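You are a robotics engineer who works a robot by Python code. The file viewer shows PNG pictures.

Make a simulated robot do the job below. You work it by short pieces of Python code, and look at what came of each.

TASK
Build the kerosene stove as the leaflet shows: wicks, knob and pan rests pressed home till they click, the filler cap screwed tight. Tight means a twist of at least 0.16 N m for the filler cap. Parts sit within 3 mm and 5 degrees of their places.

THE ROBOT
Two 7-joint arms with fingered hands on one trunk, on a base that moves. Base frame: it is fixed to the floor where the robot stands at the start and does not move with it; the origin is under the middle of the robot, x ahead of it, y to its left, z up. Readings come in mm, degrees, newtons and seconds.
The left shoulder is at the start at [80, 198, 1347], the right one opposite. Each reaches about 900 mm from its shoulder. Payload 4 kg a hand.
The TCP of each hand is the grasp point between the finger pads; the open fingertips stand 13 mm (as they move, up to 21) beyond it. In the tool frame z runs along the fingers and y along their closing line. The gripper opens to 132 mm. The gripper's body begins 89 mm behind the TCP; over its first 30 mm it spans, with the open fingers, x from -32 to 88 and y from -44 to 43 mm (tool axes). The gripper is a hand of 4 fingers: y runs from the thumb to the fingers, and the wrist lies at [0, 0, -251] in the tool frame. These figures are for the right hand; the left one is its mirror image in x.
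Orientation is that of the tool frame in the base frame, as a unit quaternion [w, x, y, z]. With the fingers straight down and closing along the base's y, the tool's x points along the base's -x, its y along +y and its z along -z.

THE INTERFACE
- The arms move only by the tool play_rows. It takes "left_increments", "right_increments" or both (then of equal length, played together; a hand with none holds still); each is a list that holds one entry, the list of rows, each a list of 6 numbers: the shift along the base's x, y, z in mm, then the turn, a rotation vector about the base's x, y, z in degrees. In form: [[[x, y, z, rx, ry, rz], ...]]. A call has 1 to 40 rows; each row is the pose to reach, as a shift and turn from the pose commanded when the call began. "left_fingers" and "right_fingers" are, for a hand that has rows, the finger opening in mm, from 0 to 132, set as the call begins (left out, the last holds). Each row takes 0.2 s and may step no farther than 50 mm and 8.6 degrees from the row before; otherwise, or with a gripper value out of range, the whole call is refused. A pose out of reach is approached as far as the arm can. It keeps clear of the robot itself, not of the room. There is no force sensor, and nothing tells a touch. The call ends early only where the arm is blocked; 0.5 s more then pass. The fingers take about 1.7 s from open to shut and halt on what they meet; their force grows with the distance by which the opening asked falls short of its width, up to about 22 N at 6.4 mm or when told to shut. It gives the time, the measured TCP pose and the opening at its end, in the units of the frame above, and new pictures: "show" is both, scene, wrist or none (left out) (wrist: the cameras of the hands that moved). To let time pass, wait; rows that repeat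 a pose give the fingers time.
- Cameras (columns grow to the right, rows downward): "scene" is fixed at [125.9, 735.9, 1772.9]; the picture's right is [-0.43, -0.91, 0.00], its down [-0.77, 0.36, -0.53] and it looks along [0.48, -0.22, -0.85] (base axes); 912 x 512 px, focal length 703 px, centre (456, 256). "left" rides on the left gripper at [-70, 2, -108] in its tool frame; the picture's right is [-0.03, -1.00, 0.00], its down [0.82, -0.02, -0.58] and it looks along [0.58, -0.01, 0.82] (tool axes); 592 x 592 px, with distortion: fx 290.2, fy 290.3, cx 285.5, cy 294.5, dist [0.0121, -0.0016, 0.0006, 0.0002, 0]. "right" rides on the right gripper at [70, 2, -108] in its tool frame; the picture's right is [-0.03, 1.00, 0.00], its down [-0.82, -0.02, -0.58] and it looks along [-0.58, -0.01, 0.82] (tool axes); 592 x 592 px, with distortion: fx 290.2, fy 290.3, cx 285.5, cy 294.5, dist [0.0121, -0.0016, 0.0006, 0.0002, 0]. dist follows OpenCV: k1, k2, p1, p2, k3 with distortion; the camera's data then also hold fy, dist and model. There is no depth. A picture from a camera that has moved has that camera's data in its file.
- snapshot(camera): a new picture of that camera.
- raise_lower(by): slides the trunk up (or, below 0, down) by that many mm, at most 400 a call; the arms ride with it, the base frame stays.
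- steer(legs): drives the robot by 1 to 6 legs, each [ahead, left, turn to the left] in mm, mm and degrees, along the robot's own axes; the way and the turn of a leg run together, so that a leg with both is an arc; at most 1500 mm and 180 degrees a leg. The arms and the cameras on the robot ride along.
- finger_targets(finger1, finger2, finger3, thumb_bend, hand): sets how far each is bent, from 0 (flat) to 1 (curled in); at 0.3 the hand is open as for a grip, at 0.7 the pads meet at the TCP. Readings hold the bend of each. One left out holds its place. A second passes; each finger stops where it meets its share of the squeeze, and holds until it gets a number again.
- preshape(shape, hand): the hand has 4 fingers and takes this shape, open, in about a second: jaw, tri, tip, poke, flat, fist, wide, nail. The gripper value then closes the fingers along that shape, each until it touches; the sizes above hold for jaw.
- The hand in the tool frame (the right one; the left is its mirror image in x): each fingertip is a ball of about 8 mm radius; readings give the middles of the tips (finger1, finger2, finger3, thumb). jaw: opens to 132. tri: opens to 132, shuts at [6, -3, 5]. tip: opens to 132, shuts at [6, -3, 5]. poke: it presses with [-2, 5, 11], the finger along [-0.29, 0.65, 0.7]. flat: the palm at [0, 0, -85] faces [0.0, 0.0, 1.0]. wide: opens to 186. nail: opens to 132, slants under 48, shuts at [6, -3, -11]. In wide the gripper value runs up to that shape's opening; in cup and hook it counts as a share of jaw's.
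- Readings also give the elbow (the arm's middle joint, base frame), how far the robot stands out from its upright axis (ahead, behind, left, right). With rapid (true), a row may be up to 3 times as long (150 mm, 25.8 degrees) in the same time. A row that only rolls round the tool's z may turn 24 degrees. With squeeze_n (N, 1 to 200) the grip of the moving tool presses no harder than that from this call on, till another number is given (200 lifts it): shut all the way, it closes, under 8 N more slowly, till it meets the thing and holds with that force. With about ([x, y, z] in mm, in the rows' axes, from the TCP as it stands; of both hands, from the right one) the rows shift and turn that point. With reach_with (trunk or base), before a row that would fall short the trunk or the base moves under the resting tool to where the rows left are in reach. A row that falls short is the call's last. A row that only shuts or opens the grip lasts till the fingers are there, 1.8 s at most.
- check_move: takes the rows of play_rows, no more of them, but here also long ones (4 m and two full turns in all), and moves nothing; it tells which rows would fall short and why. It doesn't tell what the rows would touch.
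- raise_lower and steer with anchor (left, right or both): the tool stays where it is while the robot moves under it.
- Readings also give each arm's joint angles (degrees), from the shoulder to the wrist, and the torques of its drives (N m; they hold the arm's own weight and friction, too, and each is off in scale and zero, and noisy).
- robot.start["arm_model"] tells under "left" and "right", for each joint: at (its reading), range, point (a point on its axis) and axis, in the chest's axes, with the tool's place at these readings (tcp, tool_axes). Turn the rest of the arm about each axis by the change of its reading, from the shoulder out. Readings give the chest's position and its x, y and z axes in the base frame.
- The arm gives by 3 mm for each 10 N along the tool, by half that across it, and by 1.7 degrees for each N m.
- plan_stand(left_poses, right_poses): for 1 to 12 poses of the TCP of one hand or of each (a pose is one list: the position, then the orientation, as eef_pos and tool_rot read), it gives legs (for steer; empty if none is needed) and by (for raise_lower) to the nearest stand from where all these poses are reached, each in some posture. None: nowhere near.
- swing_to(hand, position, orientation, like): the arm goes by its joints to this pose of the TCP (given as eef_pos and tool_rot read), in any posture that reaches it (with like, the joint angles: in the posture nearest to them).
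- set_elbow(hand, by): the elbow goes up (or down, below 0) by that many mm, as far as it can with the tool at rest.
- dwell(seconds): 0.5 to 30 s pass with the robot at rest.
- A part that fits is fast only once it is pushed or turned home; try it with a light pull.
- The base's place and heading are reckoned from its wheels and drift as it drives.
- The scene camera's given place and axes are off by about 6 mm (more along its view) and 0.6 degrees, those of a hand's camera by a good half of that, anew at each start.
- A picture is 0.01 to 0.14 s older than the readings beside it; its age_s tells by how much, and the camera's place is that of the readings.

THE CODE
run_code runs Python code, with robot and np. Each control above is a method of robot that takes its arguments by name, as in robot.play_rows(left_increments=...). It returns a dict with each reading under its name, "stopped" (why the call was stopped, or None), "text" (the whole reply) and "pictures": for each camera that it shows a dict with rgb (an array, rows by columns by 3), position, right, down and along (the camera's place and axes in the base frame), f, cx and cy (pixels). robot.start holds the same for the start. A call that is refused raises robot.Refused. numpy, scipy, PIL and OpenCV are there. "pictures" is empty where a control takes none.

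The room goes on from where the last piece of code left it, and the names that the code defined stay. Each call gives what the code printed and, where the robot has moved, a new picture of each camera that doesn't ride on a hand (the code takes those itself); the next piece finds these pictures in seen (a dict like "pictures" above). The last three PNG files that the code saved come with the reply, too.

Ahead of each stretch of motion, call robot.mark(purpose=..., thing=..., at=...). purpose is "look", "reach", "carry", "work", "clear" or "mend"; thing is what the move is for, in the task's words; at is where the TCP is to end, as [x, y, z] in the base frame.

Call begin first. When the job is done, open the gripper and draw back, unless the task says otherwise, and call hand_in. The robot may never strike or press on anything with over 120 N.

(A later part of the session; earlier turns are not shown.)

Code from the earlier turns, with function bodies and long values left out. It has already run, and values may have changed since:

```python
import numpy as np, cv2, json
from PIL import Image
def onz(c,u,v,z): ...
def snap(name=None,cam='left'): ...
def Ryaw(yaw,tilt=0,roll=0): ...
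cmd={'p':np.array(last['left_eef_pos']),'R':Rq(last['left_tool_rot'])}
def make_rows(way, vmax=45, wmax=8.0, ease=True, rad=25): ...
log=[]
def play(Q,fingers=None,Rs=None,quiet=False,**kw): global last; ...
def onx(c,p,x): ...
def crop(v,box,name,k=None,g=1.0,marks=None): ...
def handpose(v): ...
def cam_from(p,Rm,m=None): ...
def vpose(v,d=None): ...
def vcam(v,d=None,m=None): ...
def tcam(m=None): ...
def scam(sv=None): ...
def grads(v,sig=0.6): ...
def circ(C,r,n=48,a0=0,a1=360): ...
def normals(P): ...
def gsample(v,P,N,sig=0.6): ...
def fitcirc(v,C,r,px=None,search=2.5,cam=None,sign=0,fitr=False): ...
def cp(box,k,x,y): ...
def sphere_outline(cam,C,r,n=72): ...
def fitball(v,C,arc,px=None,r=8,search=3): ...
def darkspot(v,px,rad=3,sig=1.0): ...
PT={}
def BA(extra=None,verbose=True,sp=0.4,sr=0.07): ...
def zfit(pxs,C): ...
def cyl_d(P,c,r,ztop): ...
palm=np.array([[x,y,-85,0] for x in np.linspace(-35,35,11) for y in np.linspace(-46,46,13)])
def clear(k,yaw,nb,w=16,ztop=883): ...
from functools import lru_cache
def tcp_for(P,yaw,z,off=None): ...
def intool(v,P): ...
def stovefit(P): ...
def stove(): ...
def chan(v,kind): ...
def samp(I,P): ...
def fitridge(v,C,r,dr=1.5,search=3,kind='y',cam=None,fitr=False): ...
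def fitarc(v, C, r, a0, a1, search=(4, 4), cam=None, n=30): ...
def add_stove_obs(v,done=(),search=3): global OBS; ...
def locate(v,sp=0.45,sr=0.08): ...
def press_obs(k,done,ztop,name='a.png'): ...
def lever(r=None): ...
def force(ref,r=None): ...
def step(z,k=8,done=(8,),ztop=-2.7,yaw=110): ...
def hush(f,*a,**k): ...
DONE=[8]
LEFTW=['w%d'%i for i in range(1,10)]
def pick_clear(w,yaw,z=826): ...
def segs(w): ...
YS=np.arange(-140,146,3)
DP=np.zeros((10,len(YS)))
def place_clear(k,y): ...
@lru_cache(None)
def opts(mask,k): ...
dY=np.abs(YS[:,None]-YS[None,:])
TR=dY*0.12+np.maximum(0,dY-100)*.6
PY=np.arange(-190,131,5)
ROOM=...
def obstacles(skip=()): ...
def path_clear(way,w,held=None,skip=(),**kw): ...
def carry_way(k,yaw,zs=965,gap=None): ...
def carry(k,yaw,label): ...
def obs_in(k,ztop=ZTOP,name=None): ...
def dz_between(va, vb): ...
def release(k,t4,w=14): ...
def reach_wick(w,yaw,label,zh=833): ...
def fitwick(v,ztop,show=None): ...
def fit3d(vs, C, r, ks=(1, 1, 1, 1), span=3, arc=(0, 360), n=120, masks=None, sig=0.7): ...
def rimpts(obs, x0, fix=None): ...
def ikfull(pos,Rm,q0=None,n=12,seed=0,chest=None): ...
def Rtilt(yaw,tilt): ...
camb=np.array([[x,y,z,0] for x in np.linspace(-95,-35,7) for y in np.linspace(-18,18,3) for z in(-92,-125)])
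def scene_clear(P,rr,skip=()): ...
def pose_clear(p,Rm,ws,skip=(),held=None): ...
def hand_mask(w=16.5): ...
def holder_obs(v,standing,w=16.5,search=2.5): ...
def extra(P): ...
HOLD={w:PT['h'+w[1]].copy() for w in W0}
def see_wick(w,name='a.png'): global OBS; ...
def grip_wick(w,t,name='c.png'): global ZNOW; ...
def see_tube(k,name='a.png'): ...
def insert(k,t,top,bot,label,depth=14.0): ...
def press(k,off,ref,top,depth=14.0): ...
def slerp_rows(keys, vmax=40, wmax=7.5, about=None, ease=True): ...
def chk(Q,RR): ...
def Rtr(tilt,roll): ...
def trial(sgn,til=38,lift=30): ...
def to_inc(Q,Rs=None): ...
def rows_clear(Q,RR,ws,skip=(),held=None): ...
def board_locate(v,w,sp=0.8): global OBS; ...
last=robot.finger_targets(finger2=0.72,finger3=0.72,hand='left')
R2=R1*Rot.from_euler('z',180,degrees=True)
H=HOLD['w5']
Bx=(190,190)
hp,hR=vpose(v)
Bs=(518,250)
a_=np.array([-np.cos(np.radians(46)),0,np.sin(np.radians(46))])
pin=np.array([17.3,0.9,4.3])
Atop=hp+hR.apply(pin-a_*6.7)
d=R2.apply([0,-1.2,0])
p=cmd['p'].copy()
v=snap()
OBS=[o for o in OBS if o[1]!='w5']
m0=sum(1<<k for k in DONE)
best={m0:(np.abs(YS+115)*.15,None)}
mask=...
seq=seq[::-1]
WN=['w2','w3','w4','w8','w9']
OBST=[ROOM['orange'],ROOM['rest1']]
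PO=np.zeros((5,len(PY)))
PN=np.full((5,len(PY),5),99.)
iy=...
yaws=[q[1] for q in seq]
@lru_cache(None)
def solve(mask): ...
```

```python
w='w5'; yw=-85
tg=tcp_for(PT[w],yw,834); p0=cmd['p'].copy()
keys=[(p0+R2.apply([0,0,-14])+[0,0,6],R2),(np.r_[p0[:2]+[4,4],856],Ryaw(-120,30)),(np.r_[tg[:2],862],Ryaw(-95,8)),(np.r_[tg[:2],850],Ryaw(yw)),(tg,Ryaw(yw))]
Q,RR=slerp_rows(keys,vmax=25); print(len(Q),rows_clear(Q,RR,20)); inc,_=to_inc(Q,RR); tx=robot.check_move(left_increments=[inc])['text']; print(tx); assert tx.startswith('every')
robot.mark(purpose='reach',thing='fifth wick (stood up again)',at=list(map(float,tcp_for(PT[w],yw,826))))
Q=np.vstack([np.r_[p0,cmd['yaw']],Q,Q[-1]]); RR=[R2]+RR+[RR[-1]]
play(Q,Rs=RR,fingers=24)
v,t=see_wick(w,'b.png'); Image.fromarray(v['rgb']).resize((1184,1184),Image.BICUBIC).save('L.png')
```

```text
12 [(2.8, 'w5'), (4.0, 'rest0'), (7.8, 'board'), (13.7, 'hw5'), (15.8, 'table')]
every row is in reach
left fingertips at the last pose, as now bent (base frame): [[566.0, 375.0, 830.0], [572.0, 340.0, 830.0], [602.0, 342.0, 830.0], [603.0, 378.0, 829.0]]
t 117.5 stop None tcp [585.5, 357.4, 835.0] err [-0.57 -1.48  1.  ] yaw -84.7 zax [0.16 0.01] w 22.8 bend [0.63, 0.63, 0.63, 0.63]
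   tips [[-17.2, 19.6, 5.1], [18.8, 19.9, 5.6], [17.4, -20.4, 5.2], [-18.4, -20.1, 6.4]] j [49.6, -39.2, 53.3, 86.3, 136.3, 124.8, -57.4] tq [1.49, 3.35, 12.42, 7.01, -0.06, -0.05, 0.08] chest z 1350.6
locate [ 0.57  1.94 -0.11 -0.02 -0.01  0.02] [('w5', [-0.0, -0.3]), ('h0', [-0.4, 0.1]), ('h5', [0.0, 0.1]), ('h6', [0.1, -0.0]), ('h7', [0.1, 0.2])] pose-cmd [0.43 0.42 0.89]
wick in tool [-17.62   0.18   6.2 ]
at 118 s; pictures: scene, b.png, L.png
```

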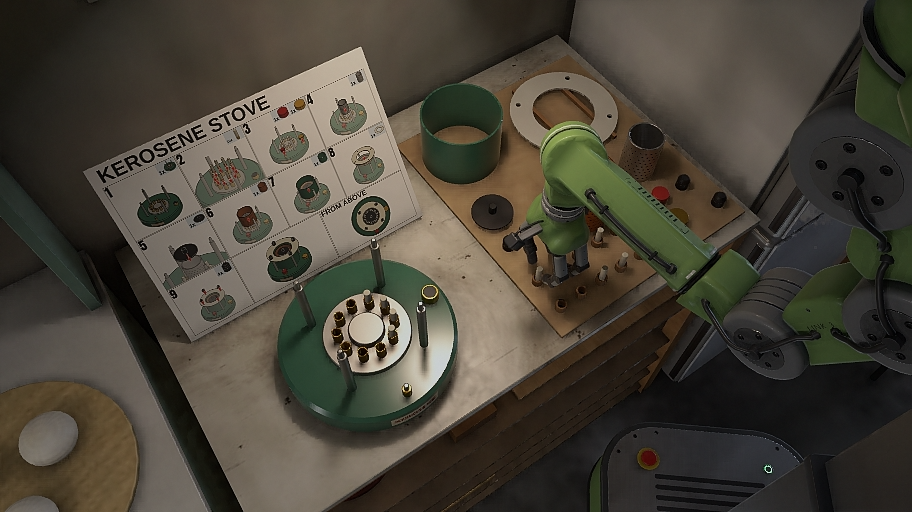

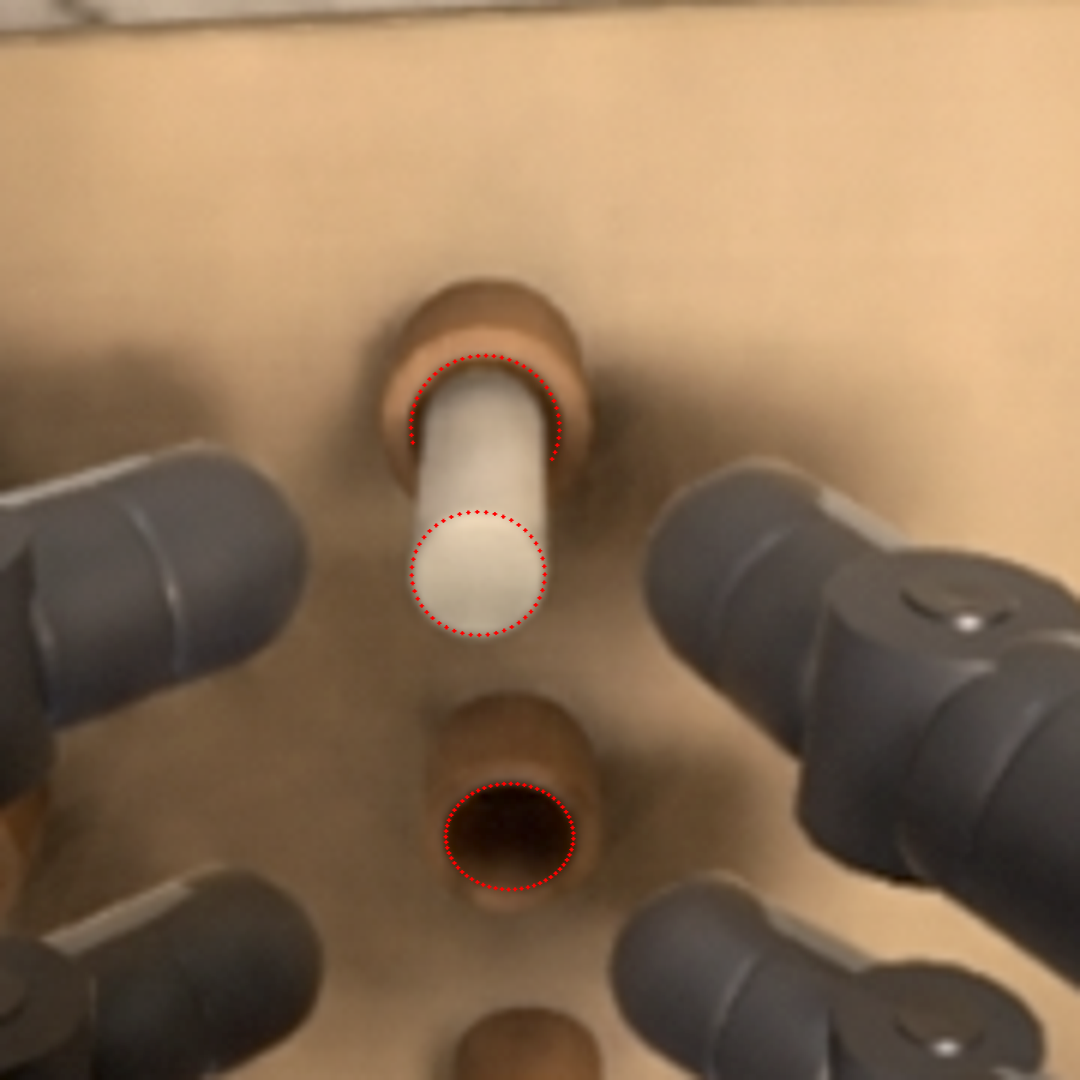

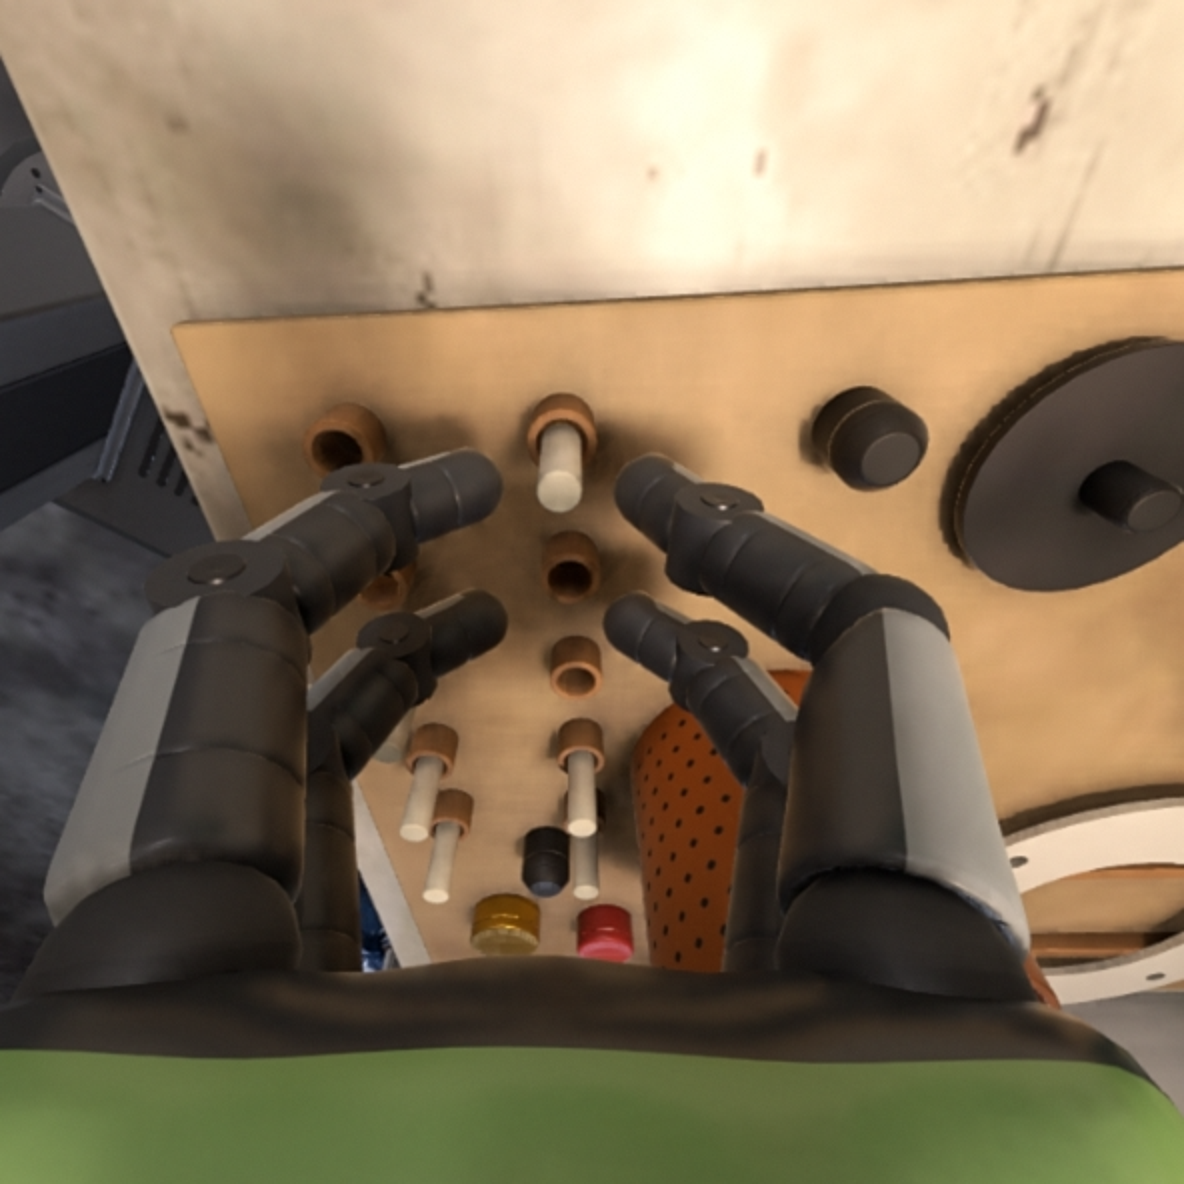

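```python
SEQ=[(4,-20,'w5',-85),(5,-110,'w4',-100),(2,-92,'w9',-150),(1,-80,'w8',-175),(0,-53,'w3',-55),(3,49,'w2',25)]
k,yp=4,-20
grip_wick(w,t); carry(k,yp,'fifth wick'); v,t,top,fer,bot=see_tube(k)
```

```text
locate [ 0.97  0.98 -0.47 -0.   -0.01  0.01] [('w5', [0.0, -0.2]), ('h0', [0.3, 0.4]), ('h5', [-0.2, 0.5]), ('h6', [0.1, -0.1]), ('h7', [0.0, 0.0])] pose-cmd [0.66 0.89 0.98]
wick in tool [-17.55   0.59  -1.73]
tips [[-17.4, 14.0, 4.9], [18.2, 8.0, 5.9], [18.2, -6.8, 5.6], [-17.5, -11.0, 5.1]] 2.6
foot fit dropped [-16.87   0.64  39.27]
wick top [-16.88   2.43  -1.73] fer [-18.7    0.03  28.27] bot [-18.96  -0.59  39.27] sc 14 12 8
carry z 965 [(11.5, 'P2'), (14.8, 'U3'), (15.7, 'U5'), (24.7, 'P1')] 13
t 123.9 stop None tcp [577.2, 672.8, 905.1] err [1.07 0.08 2.1 ] yaw -19.9 zax [-0.09  0.13] w 3.5 bend [0.68, 0.71, 0.72, 0.69]
   tips [[-17.9, 12.2, 4.1], [17.8, 6.7, 5.4], [18.3, -3.7, 4.5], [-17.3, -9.5, 4.5]] j [88.5, 5.5, 46.8, 52.9, 130.9, 132.9, -36.7] tq [0.84, 16.74, 16.57, 7.0, -0.13, 0.06, 0.1] chest z 1351.2
locate [-0.4   0.83 -0.88  0.01  0.02  0.03] [('U1', [0.3, -0.8]), ('U3', [-0.5, 0.1]), ('U4', [-0.1, -0.2]), ('U5', [0.2, 0.1])] pose-cmd [0.62 0.22 1.03]
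wick top [-16.09   1.51  -1.73] fer [-16.52   1.1   28.27] bot [-16.39   1.14  39.27] sc 15 15 10
tube in tool [-18.47   0.97  45.94]
at 124 s; pictures: scene, c.png, a.png
```

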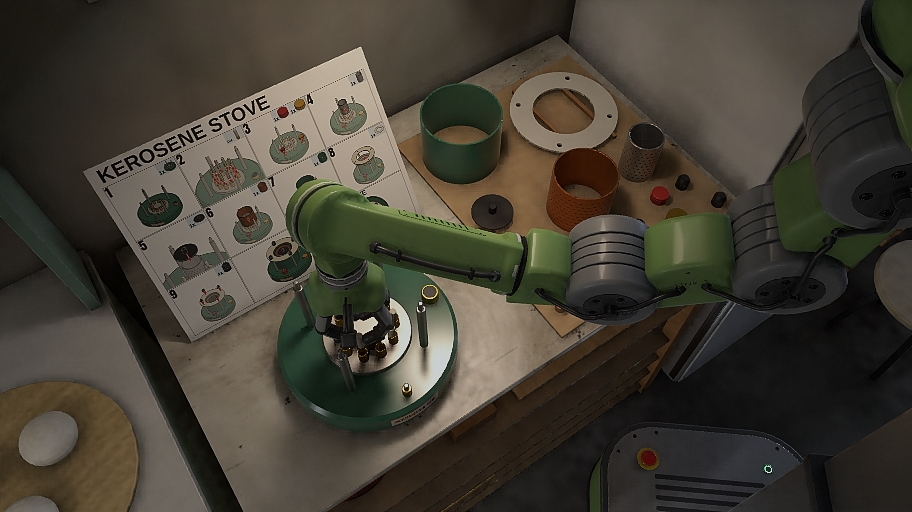

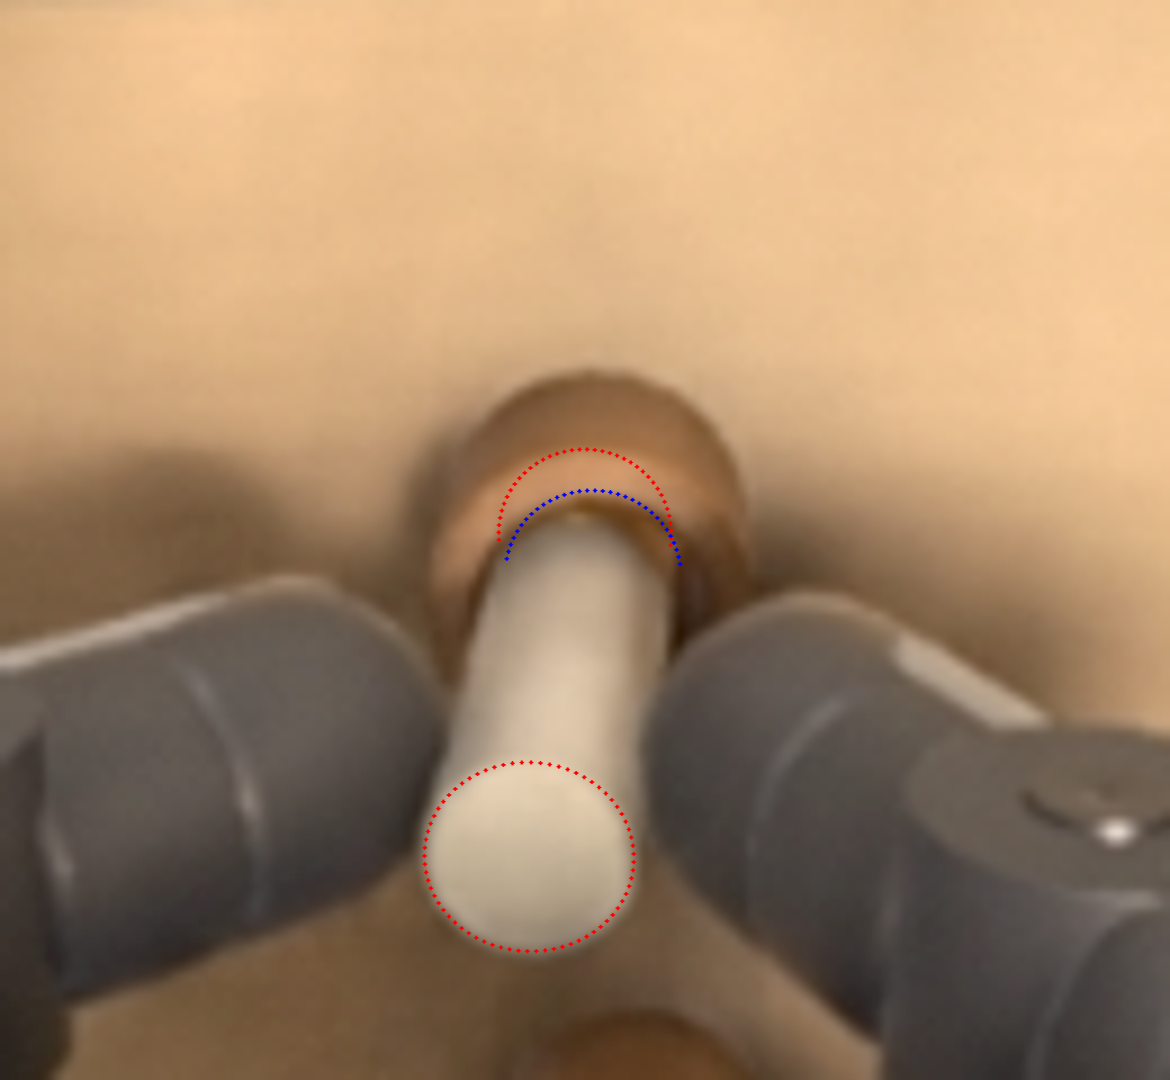

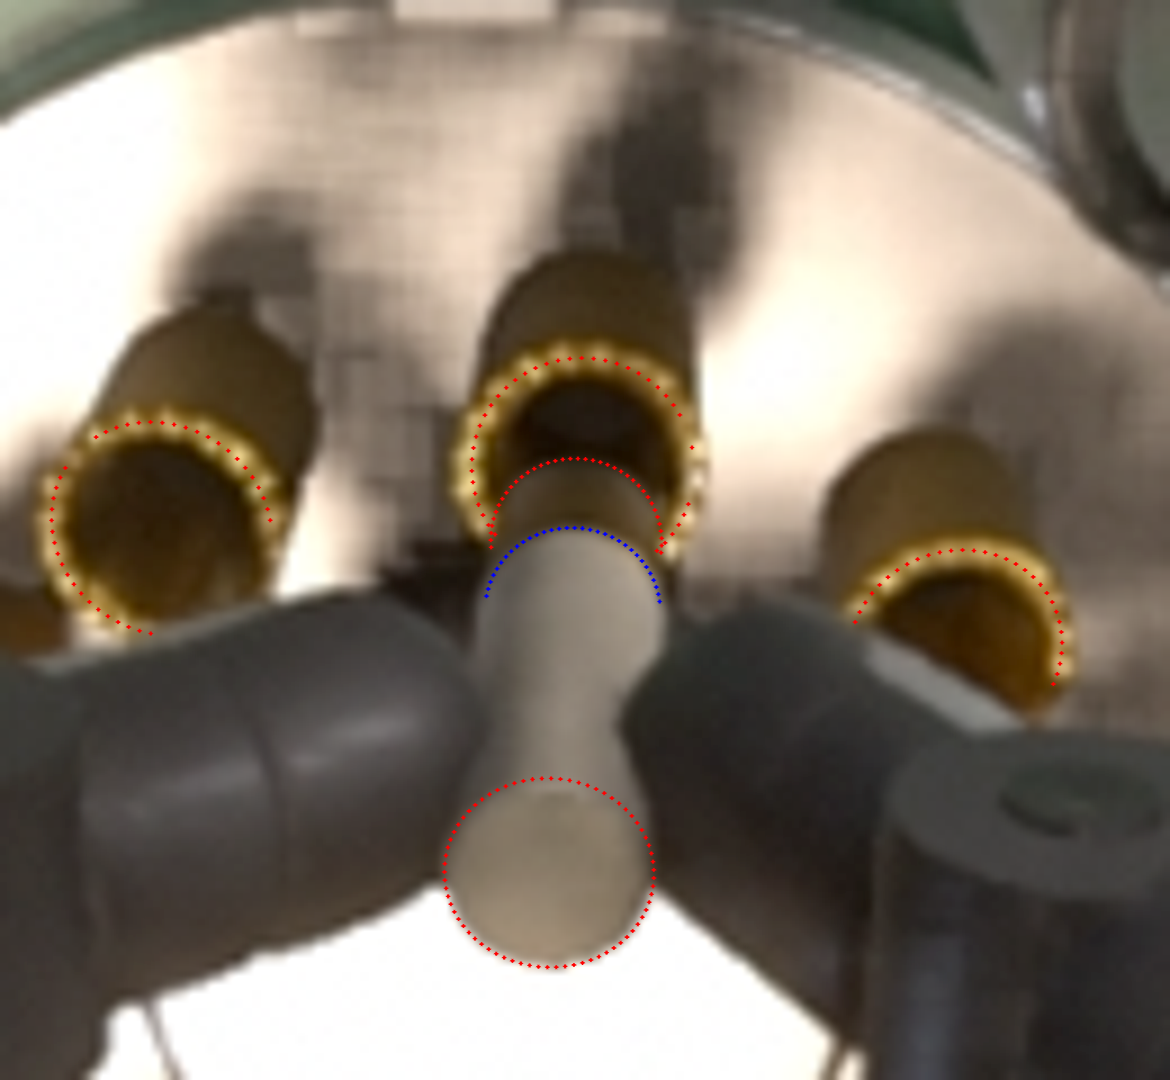

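```python
print(k,t,top,bot,DONE,LEFTW)
res=insert(k,t,top,bot,'fifth wick')
print(res)
```

```text
4 [-18.47   0.97  45.94] [-16.09   1.51  -1.73] [-16.39   1.14  39.27] [8, 7, 6, 9] ['w2', 'w3', 'w4', 'w8', 'w9']
in: top shift [0.39 0.05 0.  ] tube [-16.38   1.28  22.77] off 856.79 tq [0.31, 16.78, 16.31, 7.0, -0.15, -0.02, 0.14]
pressed 19.8 N top shift [-0.13  0.53  0.  ] tube [-15.47   2.31  14.41]
pull -0.7 N top shift [-0.44 -0.15  0.  ] tube [-15.15   1.51  16.79] held back 1.31 mm
(np.float64(1.3104126734663488), array([-15.15,   1.51,  16.79]))
at 128 s; pictures: scene, b.png
```

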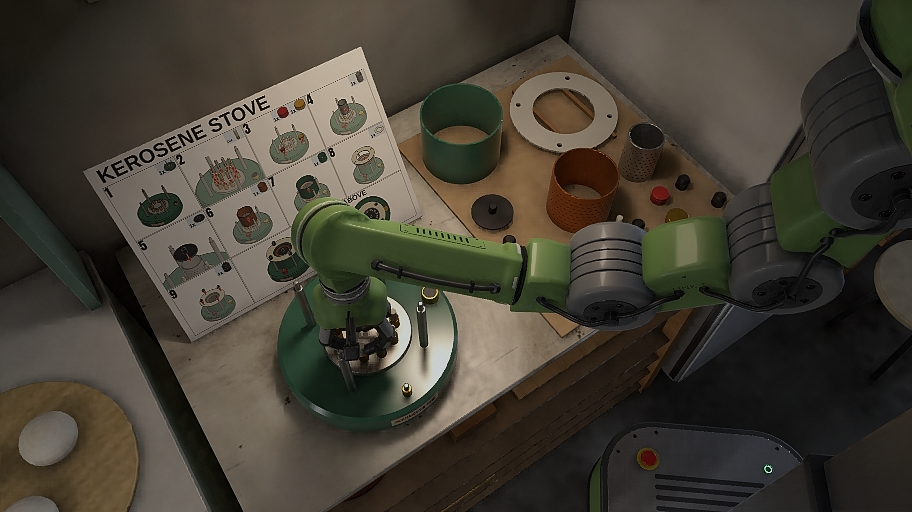

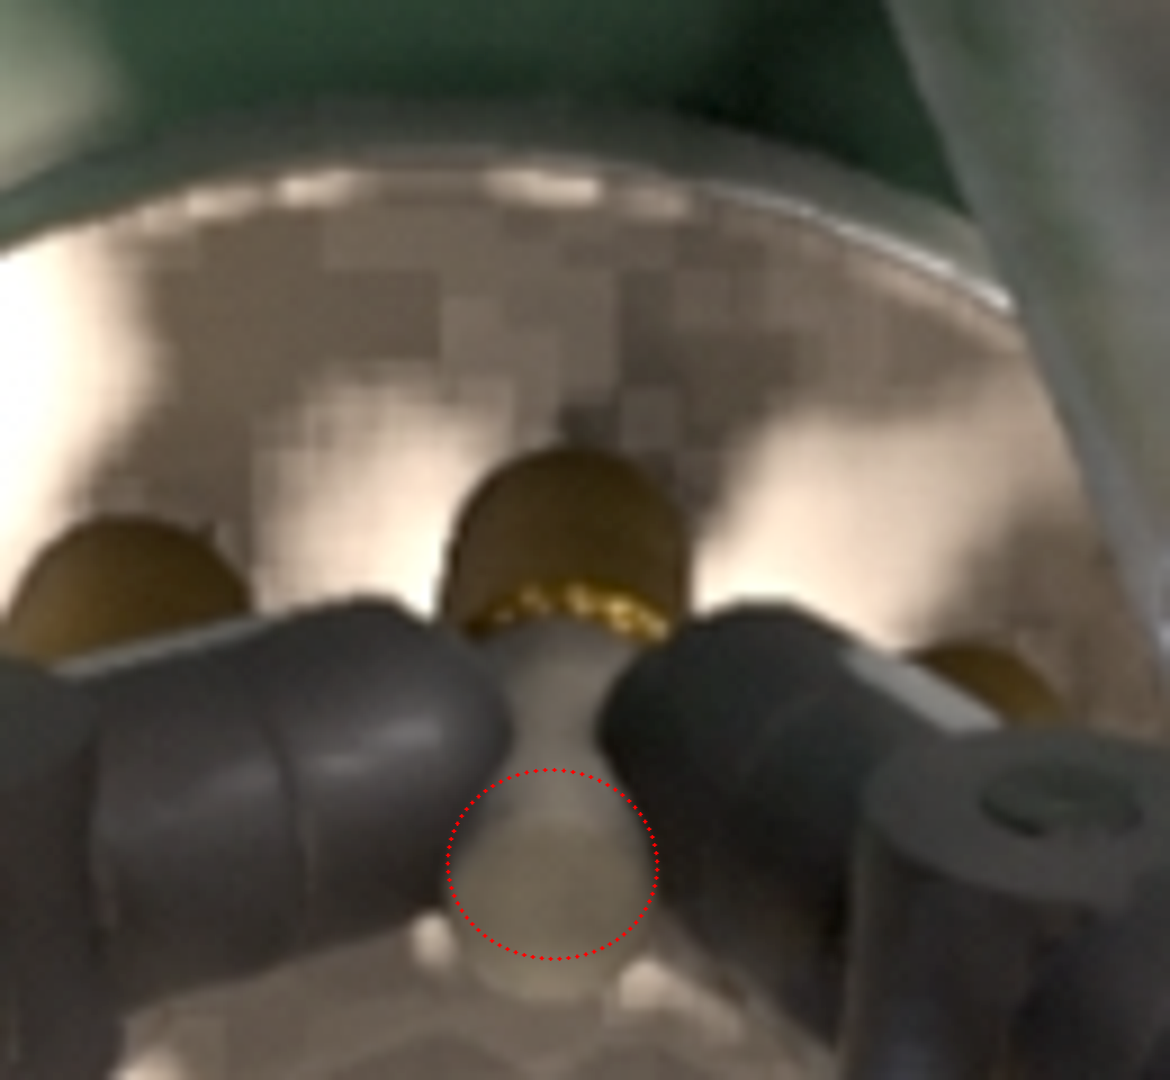

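```python
import inspect
ref=log[80]; off=856.79
robot.mark(purpose='work',thing='light pull on the fifth wick',at=[574.,673.,876.])
y=cmd['yaw']; p=cmd['p']+[0,0,1.4]+Ryaw(y).apply([0.6,0,0])
play(np.array([np.r_[p,y]]*2),quiet=True)
v,top4,t4=obs_in(k,ZNOW,'b.png'); print('pull',force(ref),'top',top4,'tube',t4,'held back',cmd['p'][2]-off-t4[2],last['left_eef_pos'],last['left_joint torques'],last['left_fingertips'])
```

```text
pull (array([-4.51, -2.47, -1.61]), np.float64(-3.1944869059364147)) top [-14.68   1.23  -1.73] tube [-15.25   1.37  17.07] held back 2.430144972914526 [573.1, 674.2, 874.9] [-1.0, 18.91, 17.43, 7.49, 0.7, 0.89, 0.17] [[-18.1, 11.7, 3.8], [17.9, 6.9, 4.1], [18.7, -3.3, 3.7], [-18.9, -7.8, 4.1]]
at 129 s; pictures: scene, b.png
```

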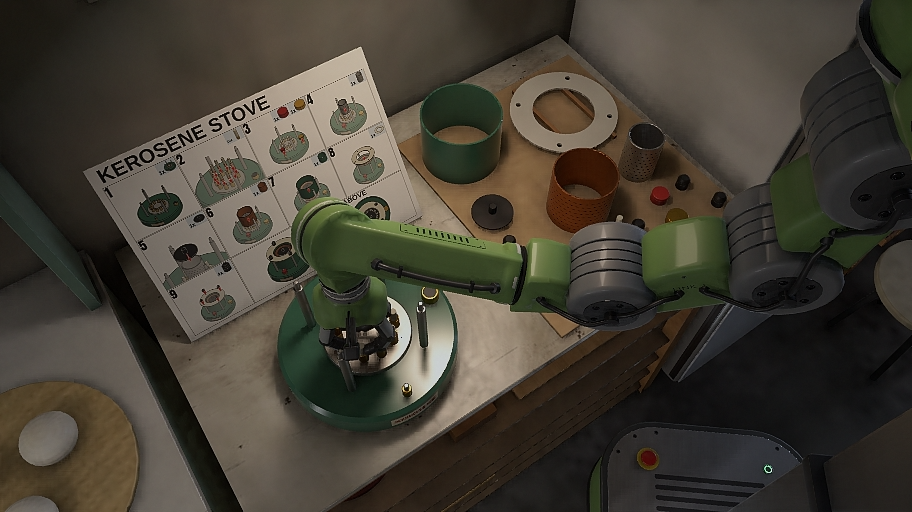

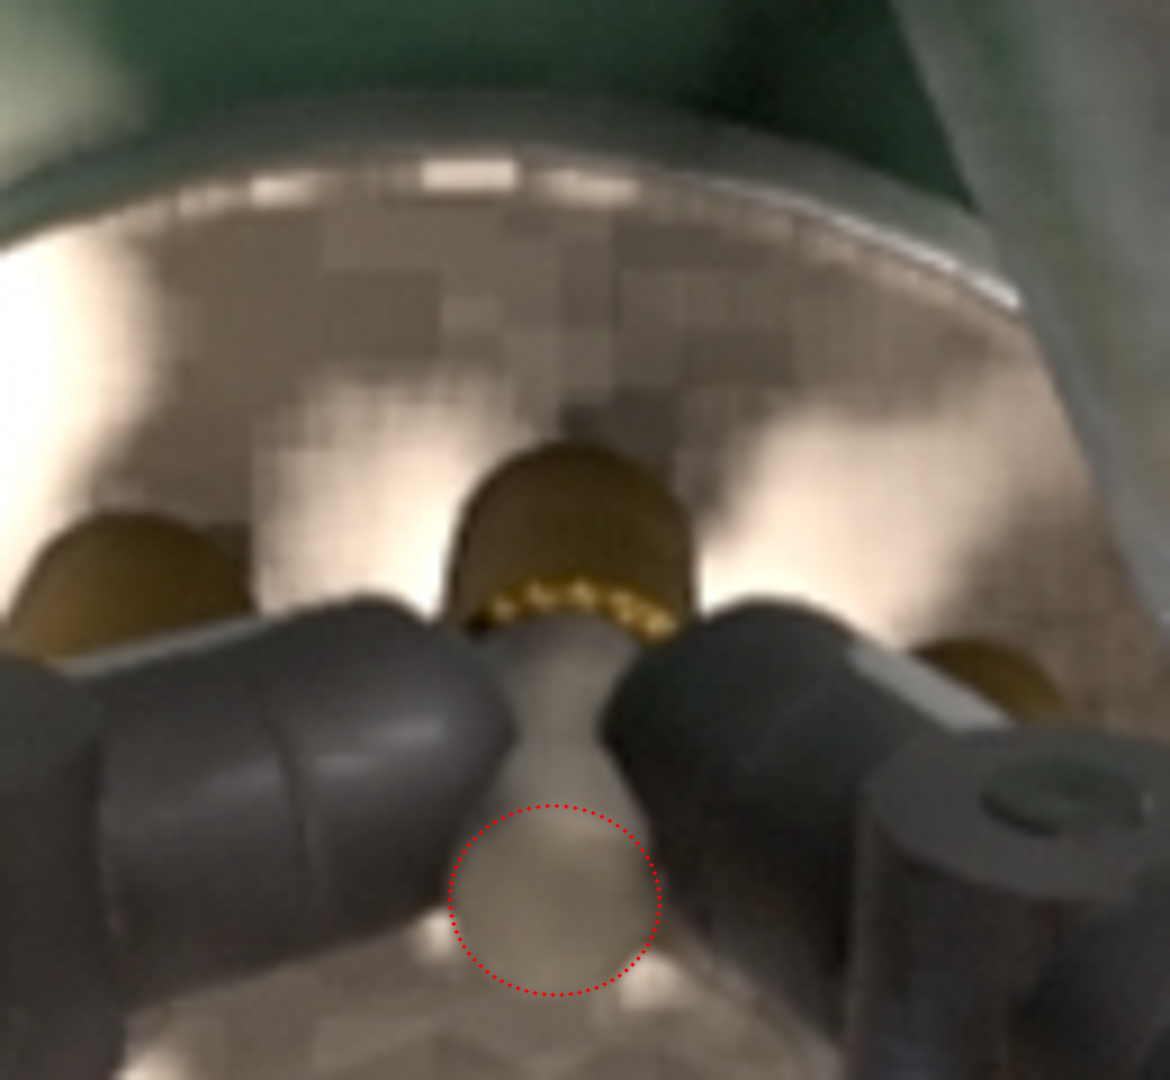

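```python
p=cmd['p']+Ryaw(y).apply([-2.0,0,0])
play(np.array([np.r_[p,y]]*2),quiet=True)
v,top4,t4=obs_in(k,ZNOW,None); print('pull',force(ref),'top',top4,'tube',t4,'held back',cmd['p'][2]-off-t4[2],last['left_eef_pos'],last['left_joint torques'],last['left_fingertips'])
```

```text
pull (array([-0.32, -2.16, -1.75]), np.float64(-1.3003193995611593)) top [-14.4    1.14  -1.73] tube [-14.45   1.17  17.49] held back 2.010017179233593 [572.7, 674.1, 875.1] [0.52, 16.93, 17.29, 7.53, -0.05, 0.77, 0.13] [[-18.1, 10.2, 3.2], [17.9, 6.9, 4.1], [18.7, -3.3, 3.7], [-19.4, -8.2, 5.4]]
at 130 s; pictures: scene
```

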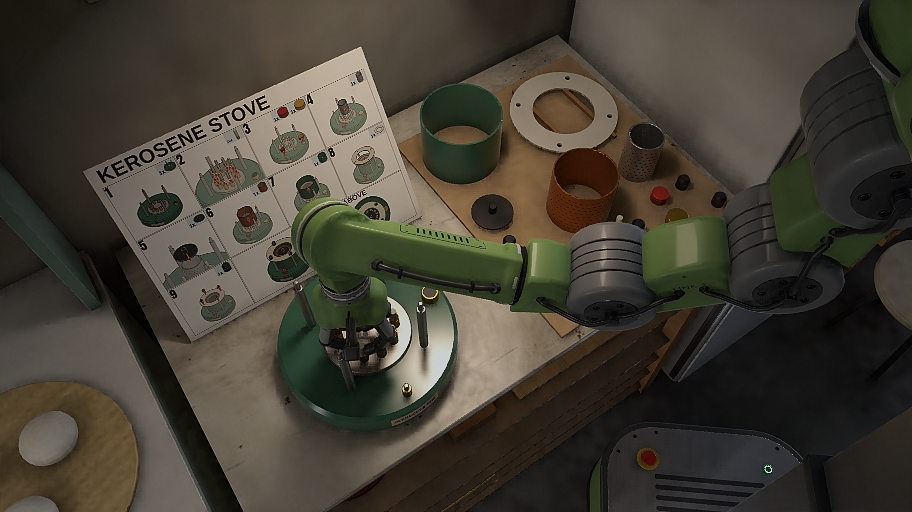

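```python
robot.mark(purpose='mend',thing='centre the pads on the fifth wick',at=[576.,672.,875.])
p=cmd['p']+Ryaw(y).apply([3.6,0.6,0]); p[2]=off+17.9
play(np.array([np.r_[cmd['p']+[0,0,-1.5],y],np.r_[(cmd['p']+p)/2+[0,0,-.8],y],np.r_[p,y],np.r_[p,y]]),fingers=15,quiet=True)
v,top,t=obs_in(k,-1.8,'c.png'); ref=log[-1]; print(top,t,cmd['p'][2]-t[2],last['left_gripper_width'],last['left_joint torques'])
```

```text
[-18.44   0.15  -1.8 ] [-18.45   0.3   17.95] 856.741896265878 14.1 [0.85, 17.46, 15.84, 7.03, -0.19, -0.02, 0.14]
at 131 s; pictures: scene, c.png
```

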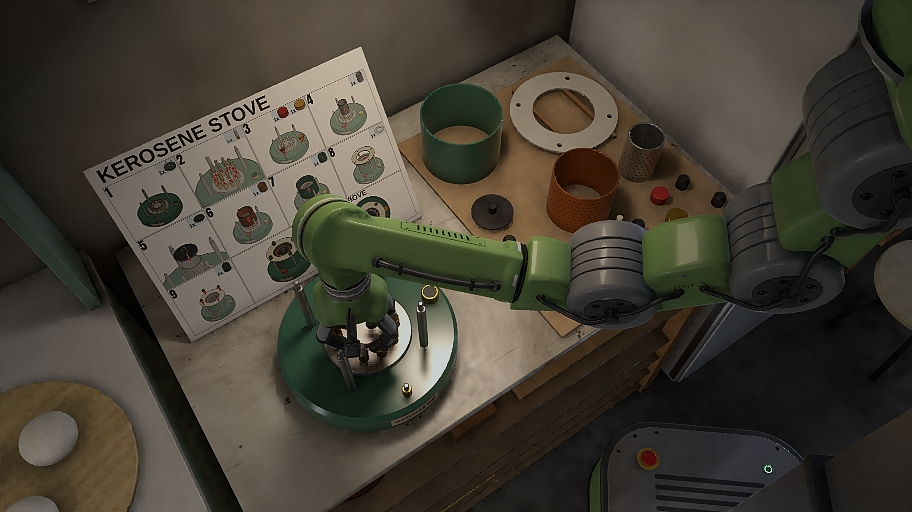

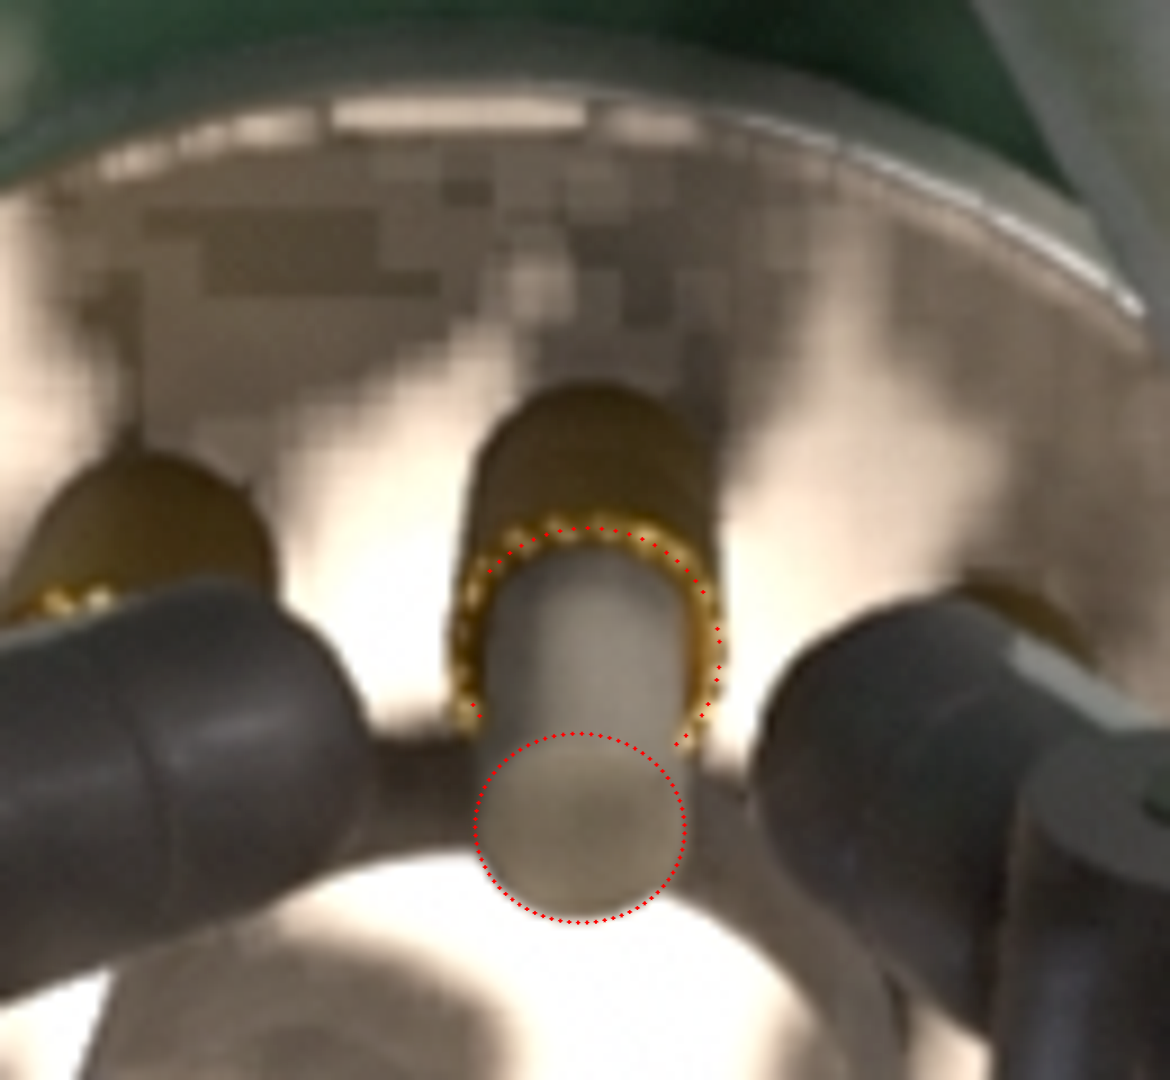

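```python
robot.mark(purpose='work',thing='light pull on the fifth wick',at=[576.,672.,877.])
off=856.74; p=cmd['p'].copy()
play(np.array([np.r_[p,y]]),fingers=0,squeeze_n=200,quiet=True)
play(np.array([np.r_[p+[0,0,1.3],y],np.r_[p+[0,0,2.5],y],np.r_[p+[0,0,2.5],y]]),quiet=True)
v,top4,t4=obs_in(k,-1.8,None); print('pull',force(ref),'top',top4,'tube',t4,'held back',cmd['p'][2]-off-t4[2],last['left_eef_pos'],last['left_joint torques'],last['left_fingertips'])
```

```text
pull (array([-5.13, -5.32, -4.13]), np.float64(-5.029722368603659)) top [-18.85   0.34  -1.8 ] tube [-19.04   0.78  17.95] held back 2.499258219123991 [577.5, 672.1, 875.8] [1.35, 19.88, 18.25, 8.28, -0.29, 0.01, 0.12] [[-18.1, 10.1, 5.0], [17.4, 4.6, 4.2], [17.9, -6.2, 3.2], [-18.0, -9.9, 5.6]]
at 133 s; pictures: scene
```

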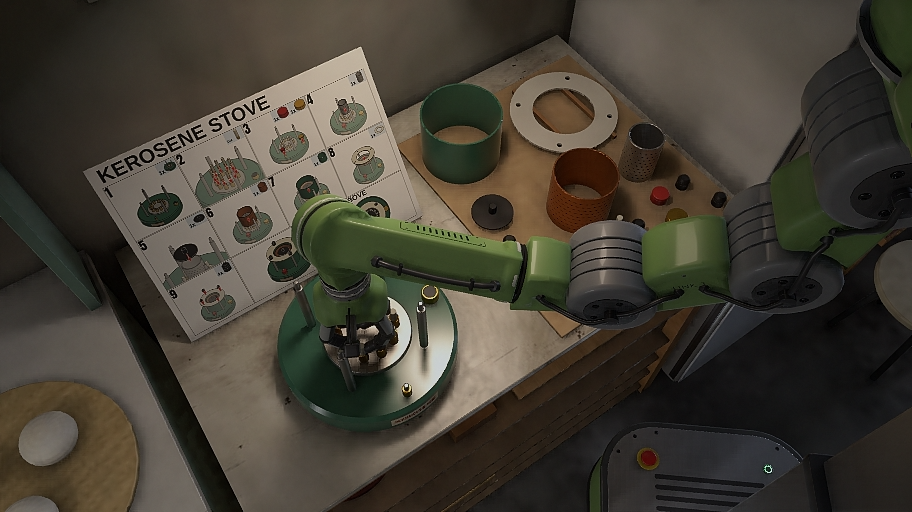

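```python
src=inspect.getsource(press).replace('1.9*F/21+1.9','1.9*F/21+2.6').replace('if F<19:','if F<19.5:'); PRESS_SRC=src; exec(src)
release(k,t4,16)
k,yp,w,yw=5,-110,'w4',-100
reach_wick(w,yw,'sixth wick'); v,t=see_wick(w,'b.png')
```

```text
released: hand rose 2.47 wick proud 19.1 resid px 0.3 w 15.7
reach z 965 [(14.7, 'P1'), (19.5, 'rest1'), (22.1, 'w9'), (24.5, 'P2')] 17
Traceback (most recent call last):
  File "code85", line 4, in <module>
    reach_wick(w,yw,'sixth wick'); v,t=see_wick(w,'b.png')
    ~~~~~~~~~~^^^^^^^^^^^^^^^^^^^
  File "code41", line 12, in reach_wick
    inc,_=to_inc(make_rows(way,rad=18)); tx=robot.check_move(left_increments=[inc])['text']; assert tx.startswith('every row'),tx
                                                                                                    ~~~~~~~~~~~~~^^^^^^^^^^^^^
AssertionError: left hand would fall short: row 10, 11, 12, 13, 14, 15, 16, 17 (row 10: the arm would meet the robot's body; short by 11.0 mm and 2.0 degrees; another posture of the arm reaches the last pose; with reach_with the robot looks for a place from which the rows are in reach)
left fingertips at the last pose, as now bent (base frame): [[541.0, 205.0, 829.0], [534.0, 169.0, 829.0], [565.0, 164.0, 829.0], [572.0, 199.0, 829.0]]
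at 135 s; pictures: scene, c.png
```

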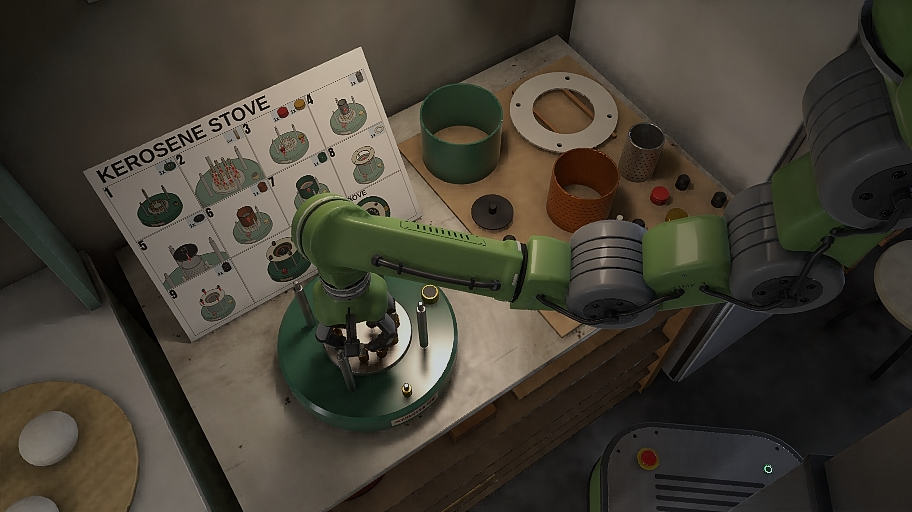

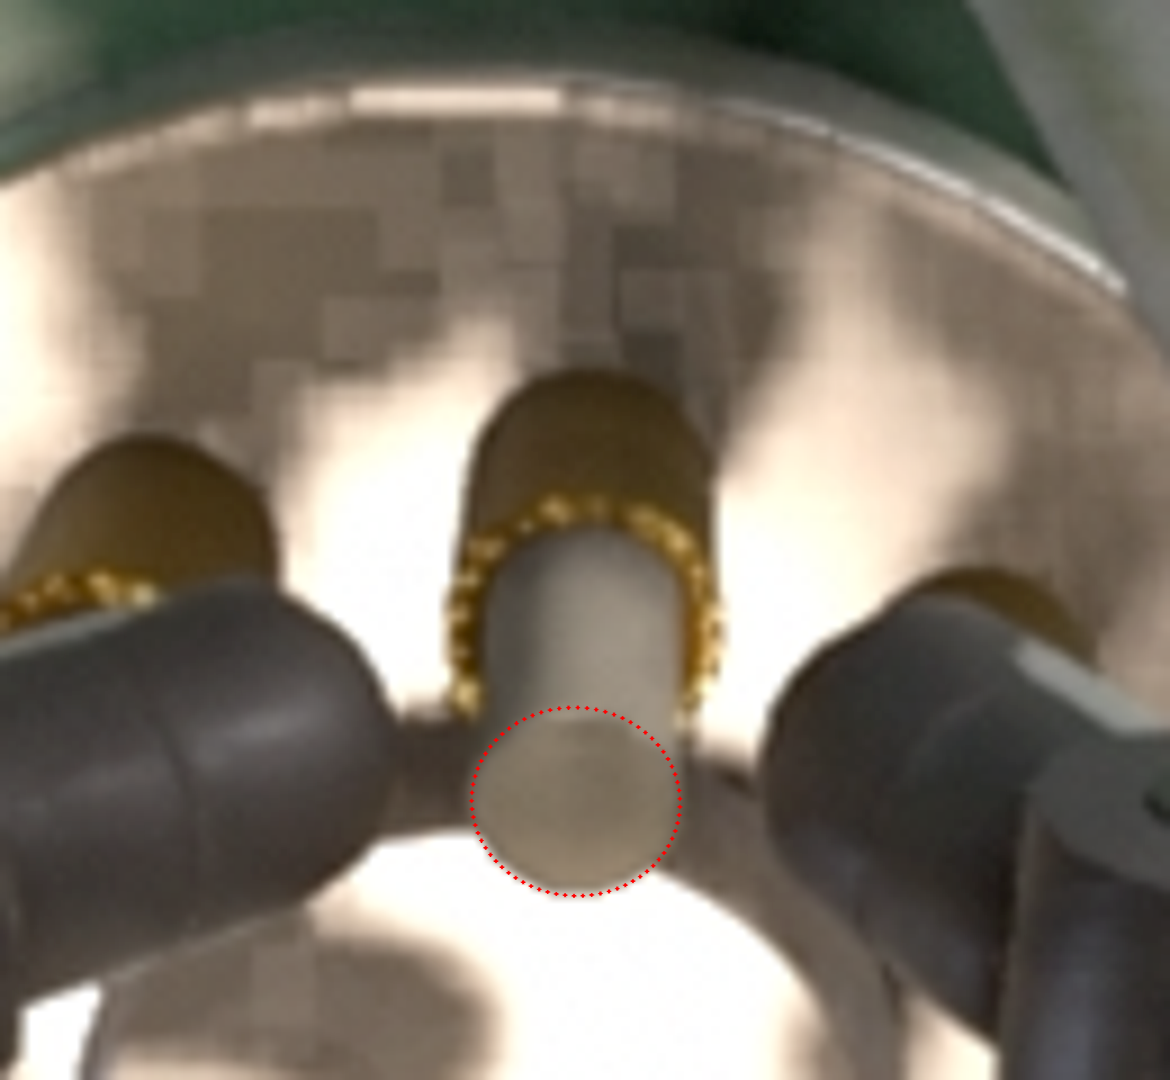

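```python
print({w_:PT[w_] for w_ in LEFTW}); print(last['left_joint angles'],last['left_elbow'],last['chest position'])
def dry(way,**kw):
    Q=make_rows(way,**kw); inc,_=to_inc(Q); tx=robot.check_move(left_increments=[inc])['text']; return tx.split('\n')[0][:230],Q
p0=cmd['p'].copy(); y0=cmd['yaw']
for w_,yw_ in (('w4',-100),('w4',-60),('w4',-140),('w9',-160),('w8',-175),('w3',-55),('w2',25)):
    tg=tcp_for(PT[w_],yw_,833); g=np.array([605.5,599.5]); m=p0[:2]*.65+tg[:2]*.35
    for zm,zb in ((990,905),(960,880)):
        way=[(np.r_[p0[:2],965],y0),(np.r_[g,985],y0+(yw_-y0)*.15),(np.r_[m,zm],y0+(yw_-y0)*.4),(np.r_[tg[:2],zb],yw_),(tg,yw_)]
        tx,Q=dry(way,rad=18); print(w_,yw_,zm,tx)
print(np.round(Q))
```

```text
{'w2': array([542.29, 284.34, 828.68]), 'w3': array([549.6 , 243.08, 828.68]), 'w4': array([556.75, 201.78, 828.68]), 'w8': array([606.43, 252.86, 828.68]), 'w9': array([614.18, 211.  , 828.69])}
[88.5, 6.5, 42.2, 53.4, 134.4, 127.6, -33.2] [413.1, 410.5, 1099.5] [154.6, 139.5, 1352.6]
w4 -100 990 left hand would fall short: row 10, 11, 12, 13, 14, 15, 16, 17 (row 10: the arm would meet the robot's body; short by 11.0 mm and 2.0 degrees; another posture of the arm reaches the last pose; with reach_with the robot looks for a
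w4 -100 960 left hand would fall short: row 10, 11 (row 10: the arm would meet the robot's body; short by 21.0 mm and 3.0 degrees; another posture of the arm reaches the last pose; with reach_with the robot looks for a place from which the ro
w4 -60 990 left hand would fall short: row 10, 11, 12, 13, 14, 15, 16, 17 (row 10: the arm would meet the robot's body; short by 9.0 mm and 1.0 degrees; another posture of the arm reaches the last pose; with reach_with the robot looks for a 
w4 -60 960 left hand would fall short: row 11 (row 11: the arm would meet the robot's body; short by 33.0 mm and 2.0 degrees; another posture of the arm reaches the last pose; with reach_with the robot looks for a place from which the rows a
w4 -140 990 left hand would fall short: row 13, 14, 15, 16, 17, 18, 19, 20 (row 13: the arm would meet the robot's body; short by 36.0 mm and 8.0 degrees; another posture of the arm reaches the last pose; with reach_with the robot looks for a
w4 -140 960 left hand would fall short: row 13, 14, 15, 16, 17, 18, 19, 20 (row 13: the arm would meet the robot's body; short by 27.0 mm and 6.0 degrees; another posture of the arm reaches the last pose; with reach_with the robot looks for a
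w9 -160 990 left hand would fall short: row 15, 16, 17, 18, 19, 20, 21, 22, 23 (row 15: the arm would meet the robot's body; short by 26.0 mm and 7.0 degrees; another posture of the arm reaches the last pose; with reach_with the robot looks f
w9 -160 960 left hand would fall short: row 14 (row 14: the arm would meet the robot's body; short by 6.0 mm and 2.0 degrees; another posture of the arm reaches the last pose; with reach_with the robot looks for a place from which the rows ar
w8 -175 990 left hand would fall short: row 17, 18, 19, 20, 21, 22, 23 (row 17: the arm would meet the robot's body; short by 9.0 mm and 3.0 degrees; another posture of the arm reaches the last pose; with reach_with the robot looks for a plac
w8 -175 960 left hand would fall short: row 17 (row 17: the arm would meet the robot's body; short by 18.0 mm and 6.0 degrees; another posture of the arm reaches the last pose; with reach_with the robot looks for a place from which the rows a
w3 -55 990 left hand would fall short: row 11, 12, 13, 14, 15, 16 (row 11: the arm would meet the robot's body; short by 31.0 mm and 2.0 degrees; another posture of the arm reaches the last pose; with reach_with the robot looks for a place f
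w3 -55 960 left hand would fall short: row 11 (row 11: the arm would meet the robot's body; short by 29.0 mm and 2.0 degrees; another posture of the arm reaches the last pose; with reach_with the robot looks for a place from which the rows a
w2 25 990 every row is in reach
w2 25 960 every row is in reach
[[576. 672. 897. -20.]
 [576. 672. 934. -20.]
 [583. 656. 969. -19.]
 [598. 617. 980. -15.]
 [593. 577. 976.  -9.]
 [573. 541. 961.  -3.]
 [568. 500. 947.   2.]
 [566. 459. 934.   7.]
 [564. 417. 921.  11.]
 [563. 376. 907.  16.]
 [561. 334. 894.  20.]
 [559. 295. 876.  25.]
 [559. 292. 846.  25.]
 [559. 292. 833.  25.]]
at 135 s; pictures: scene
```

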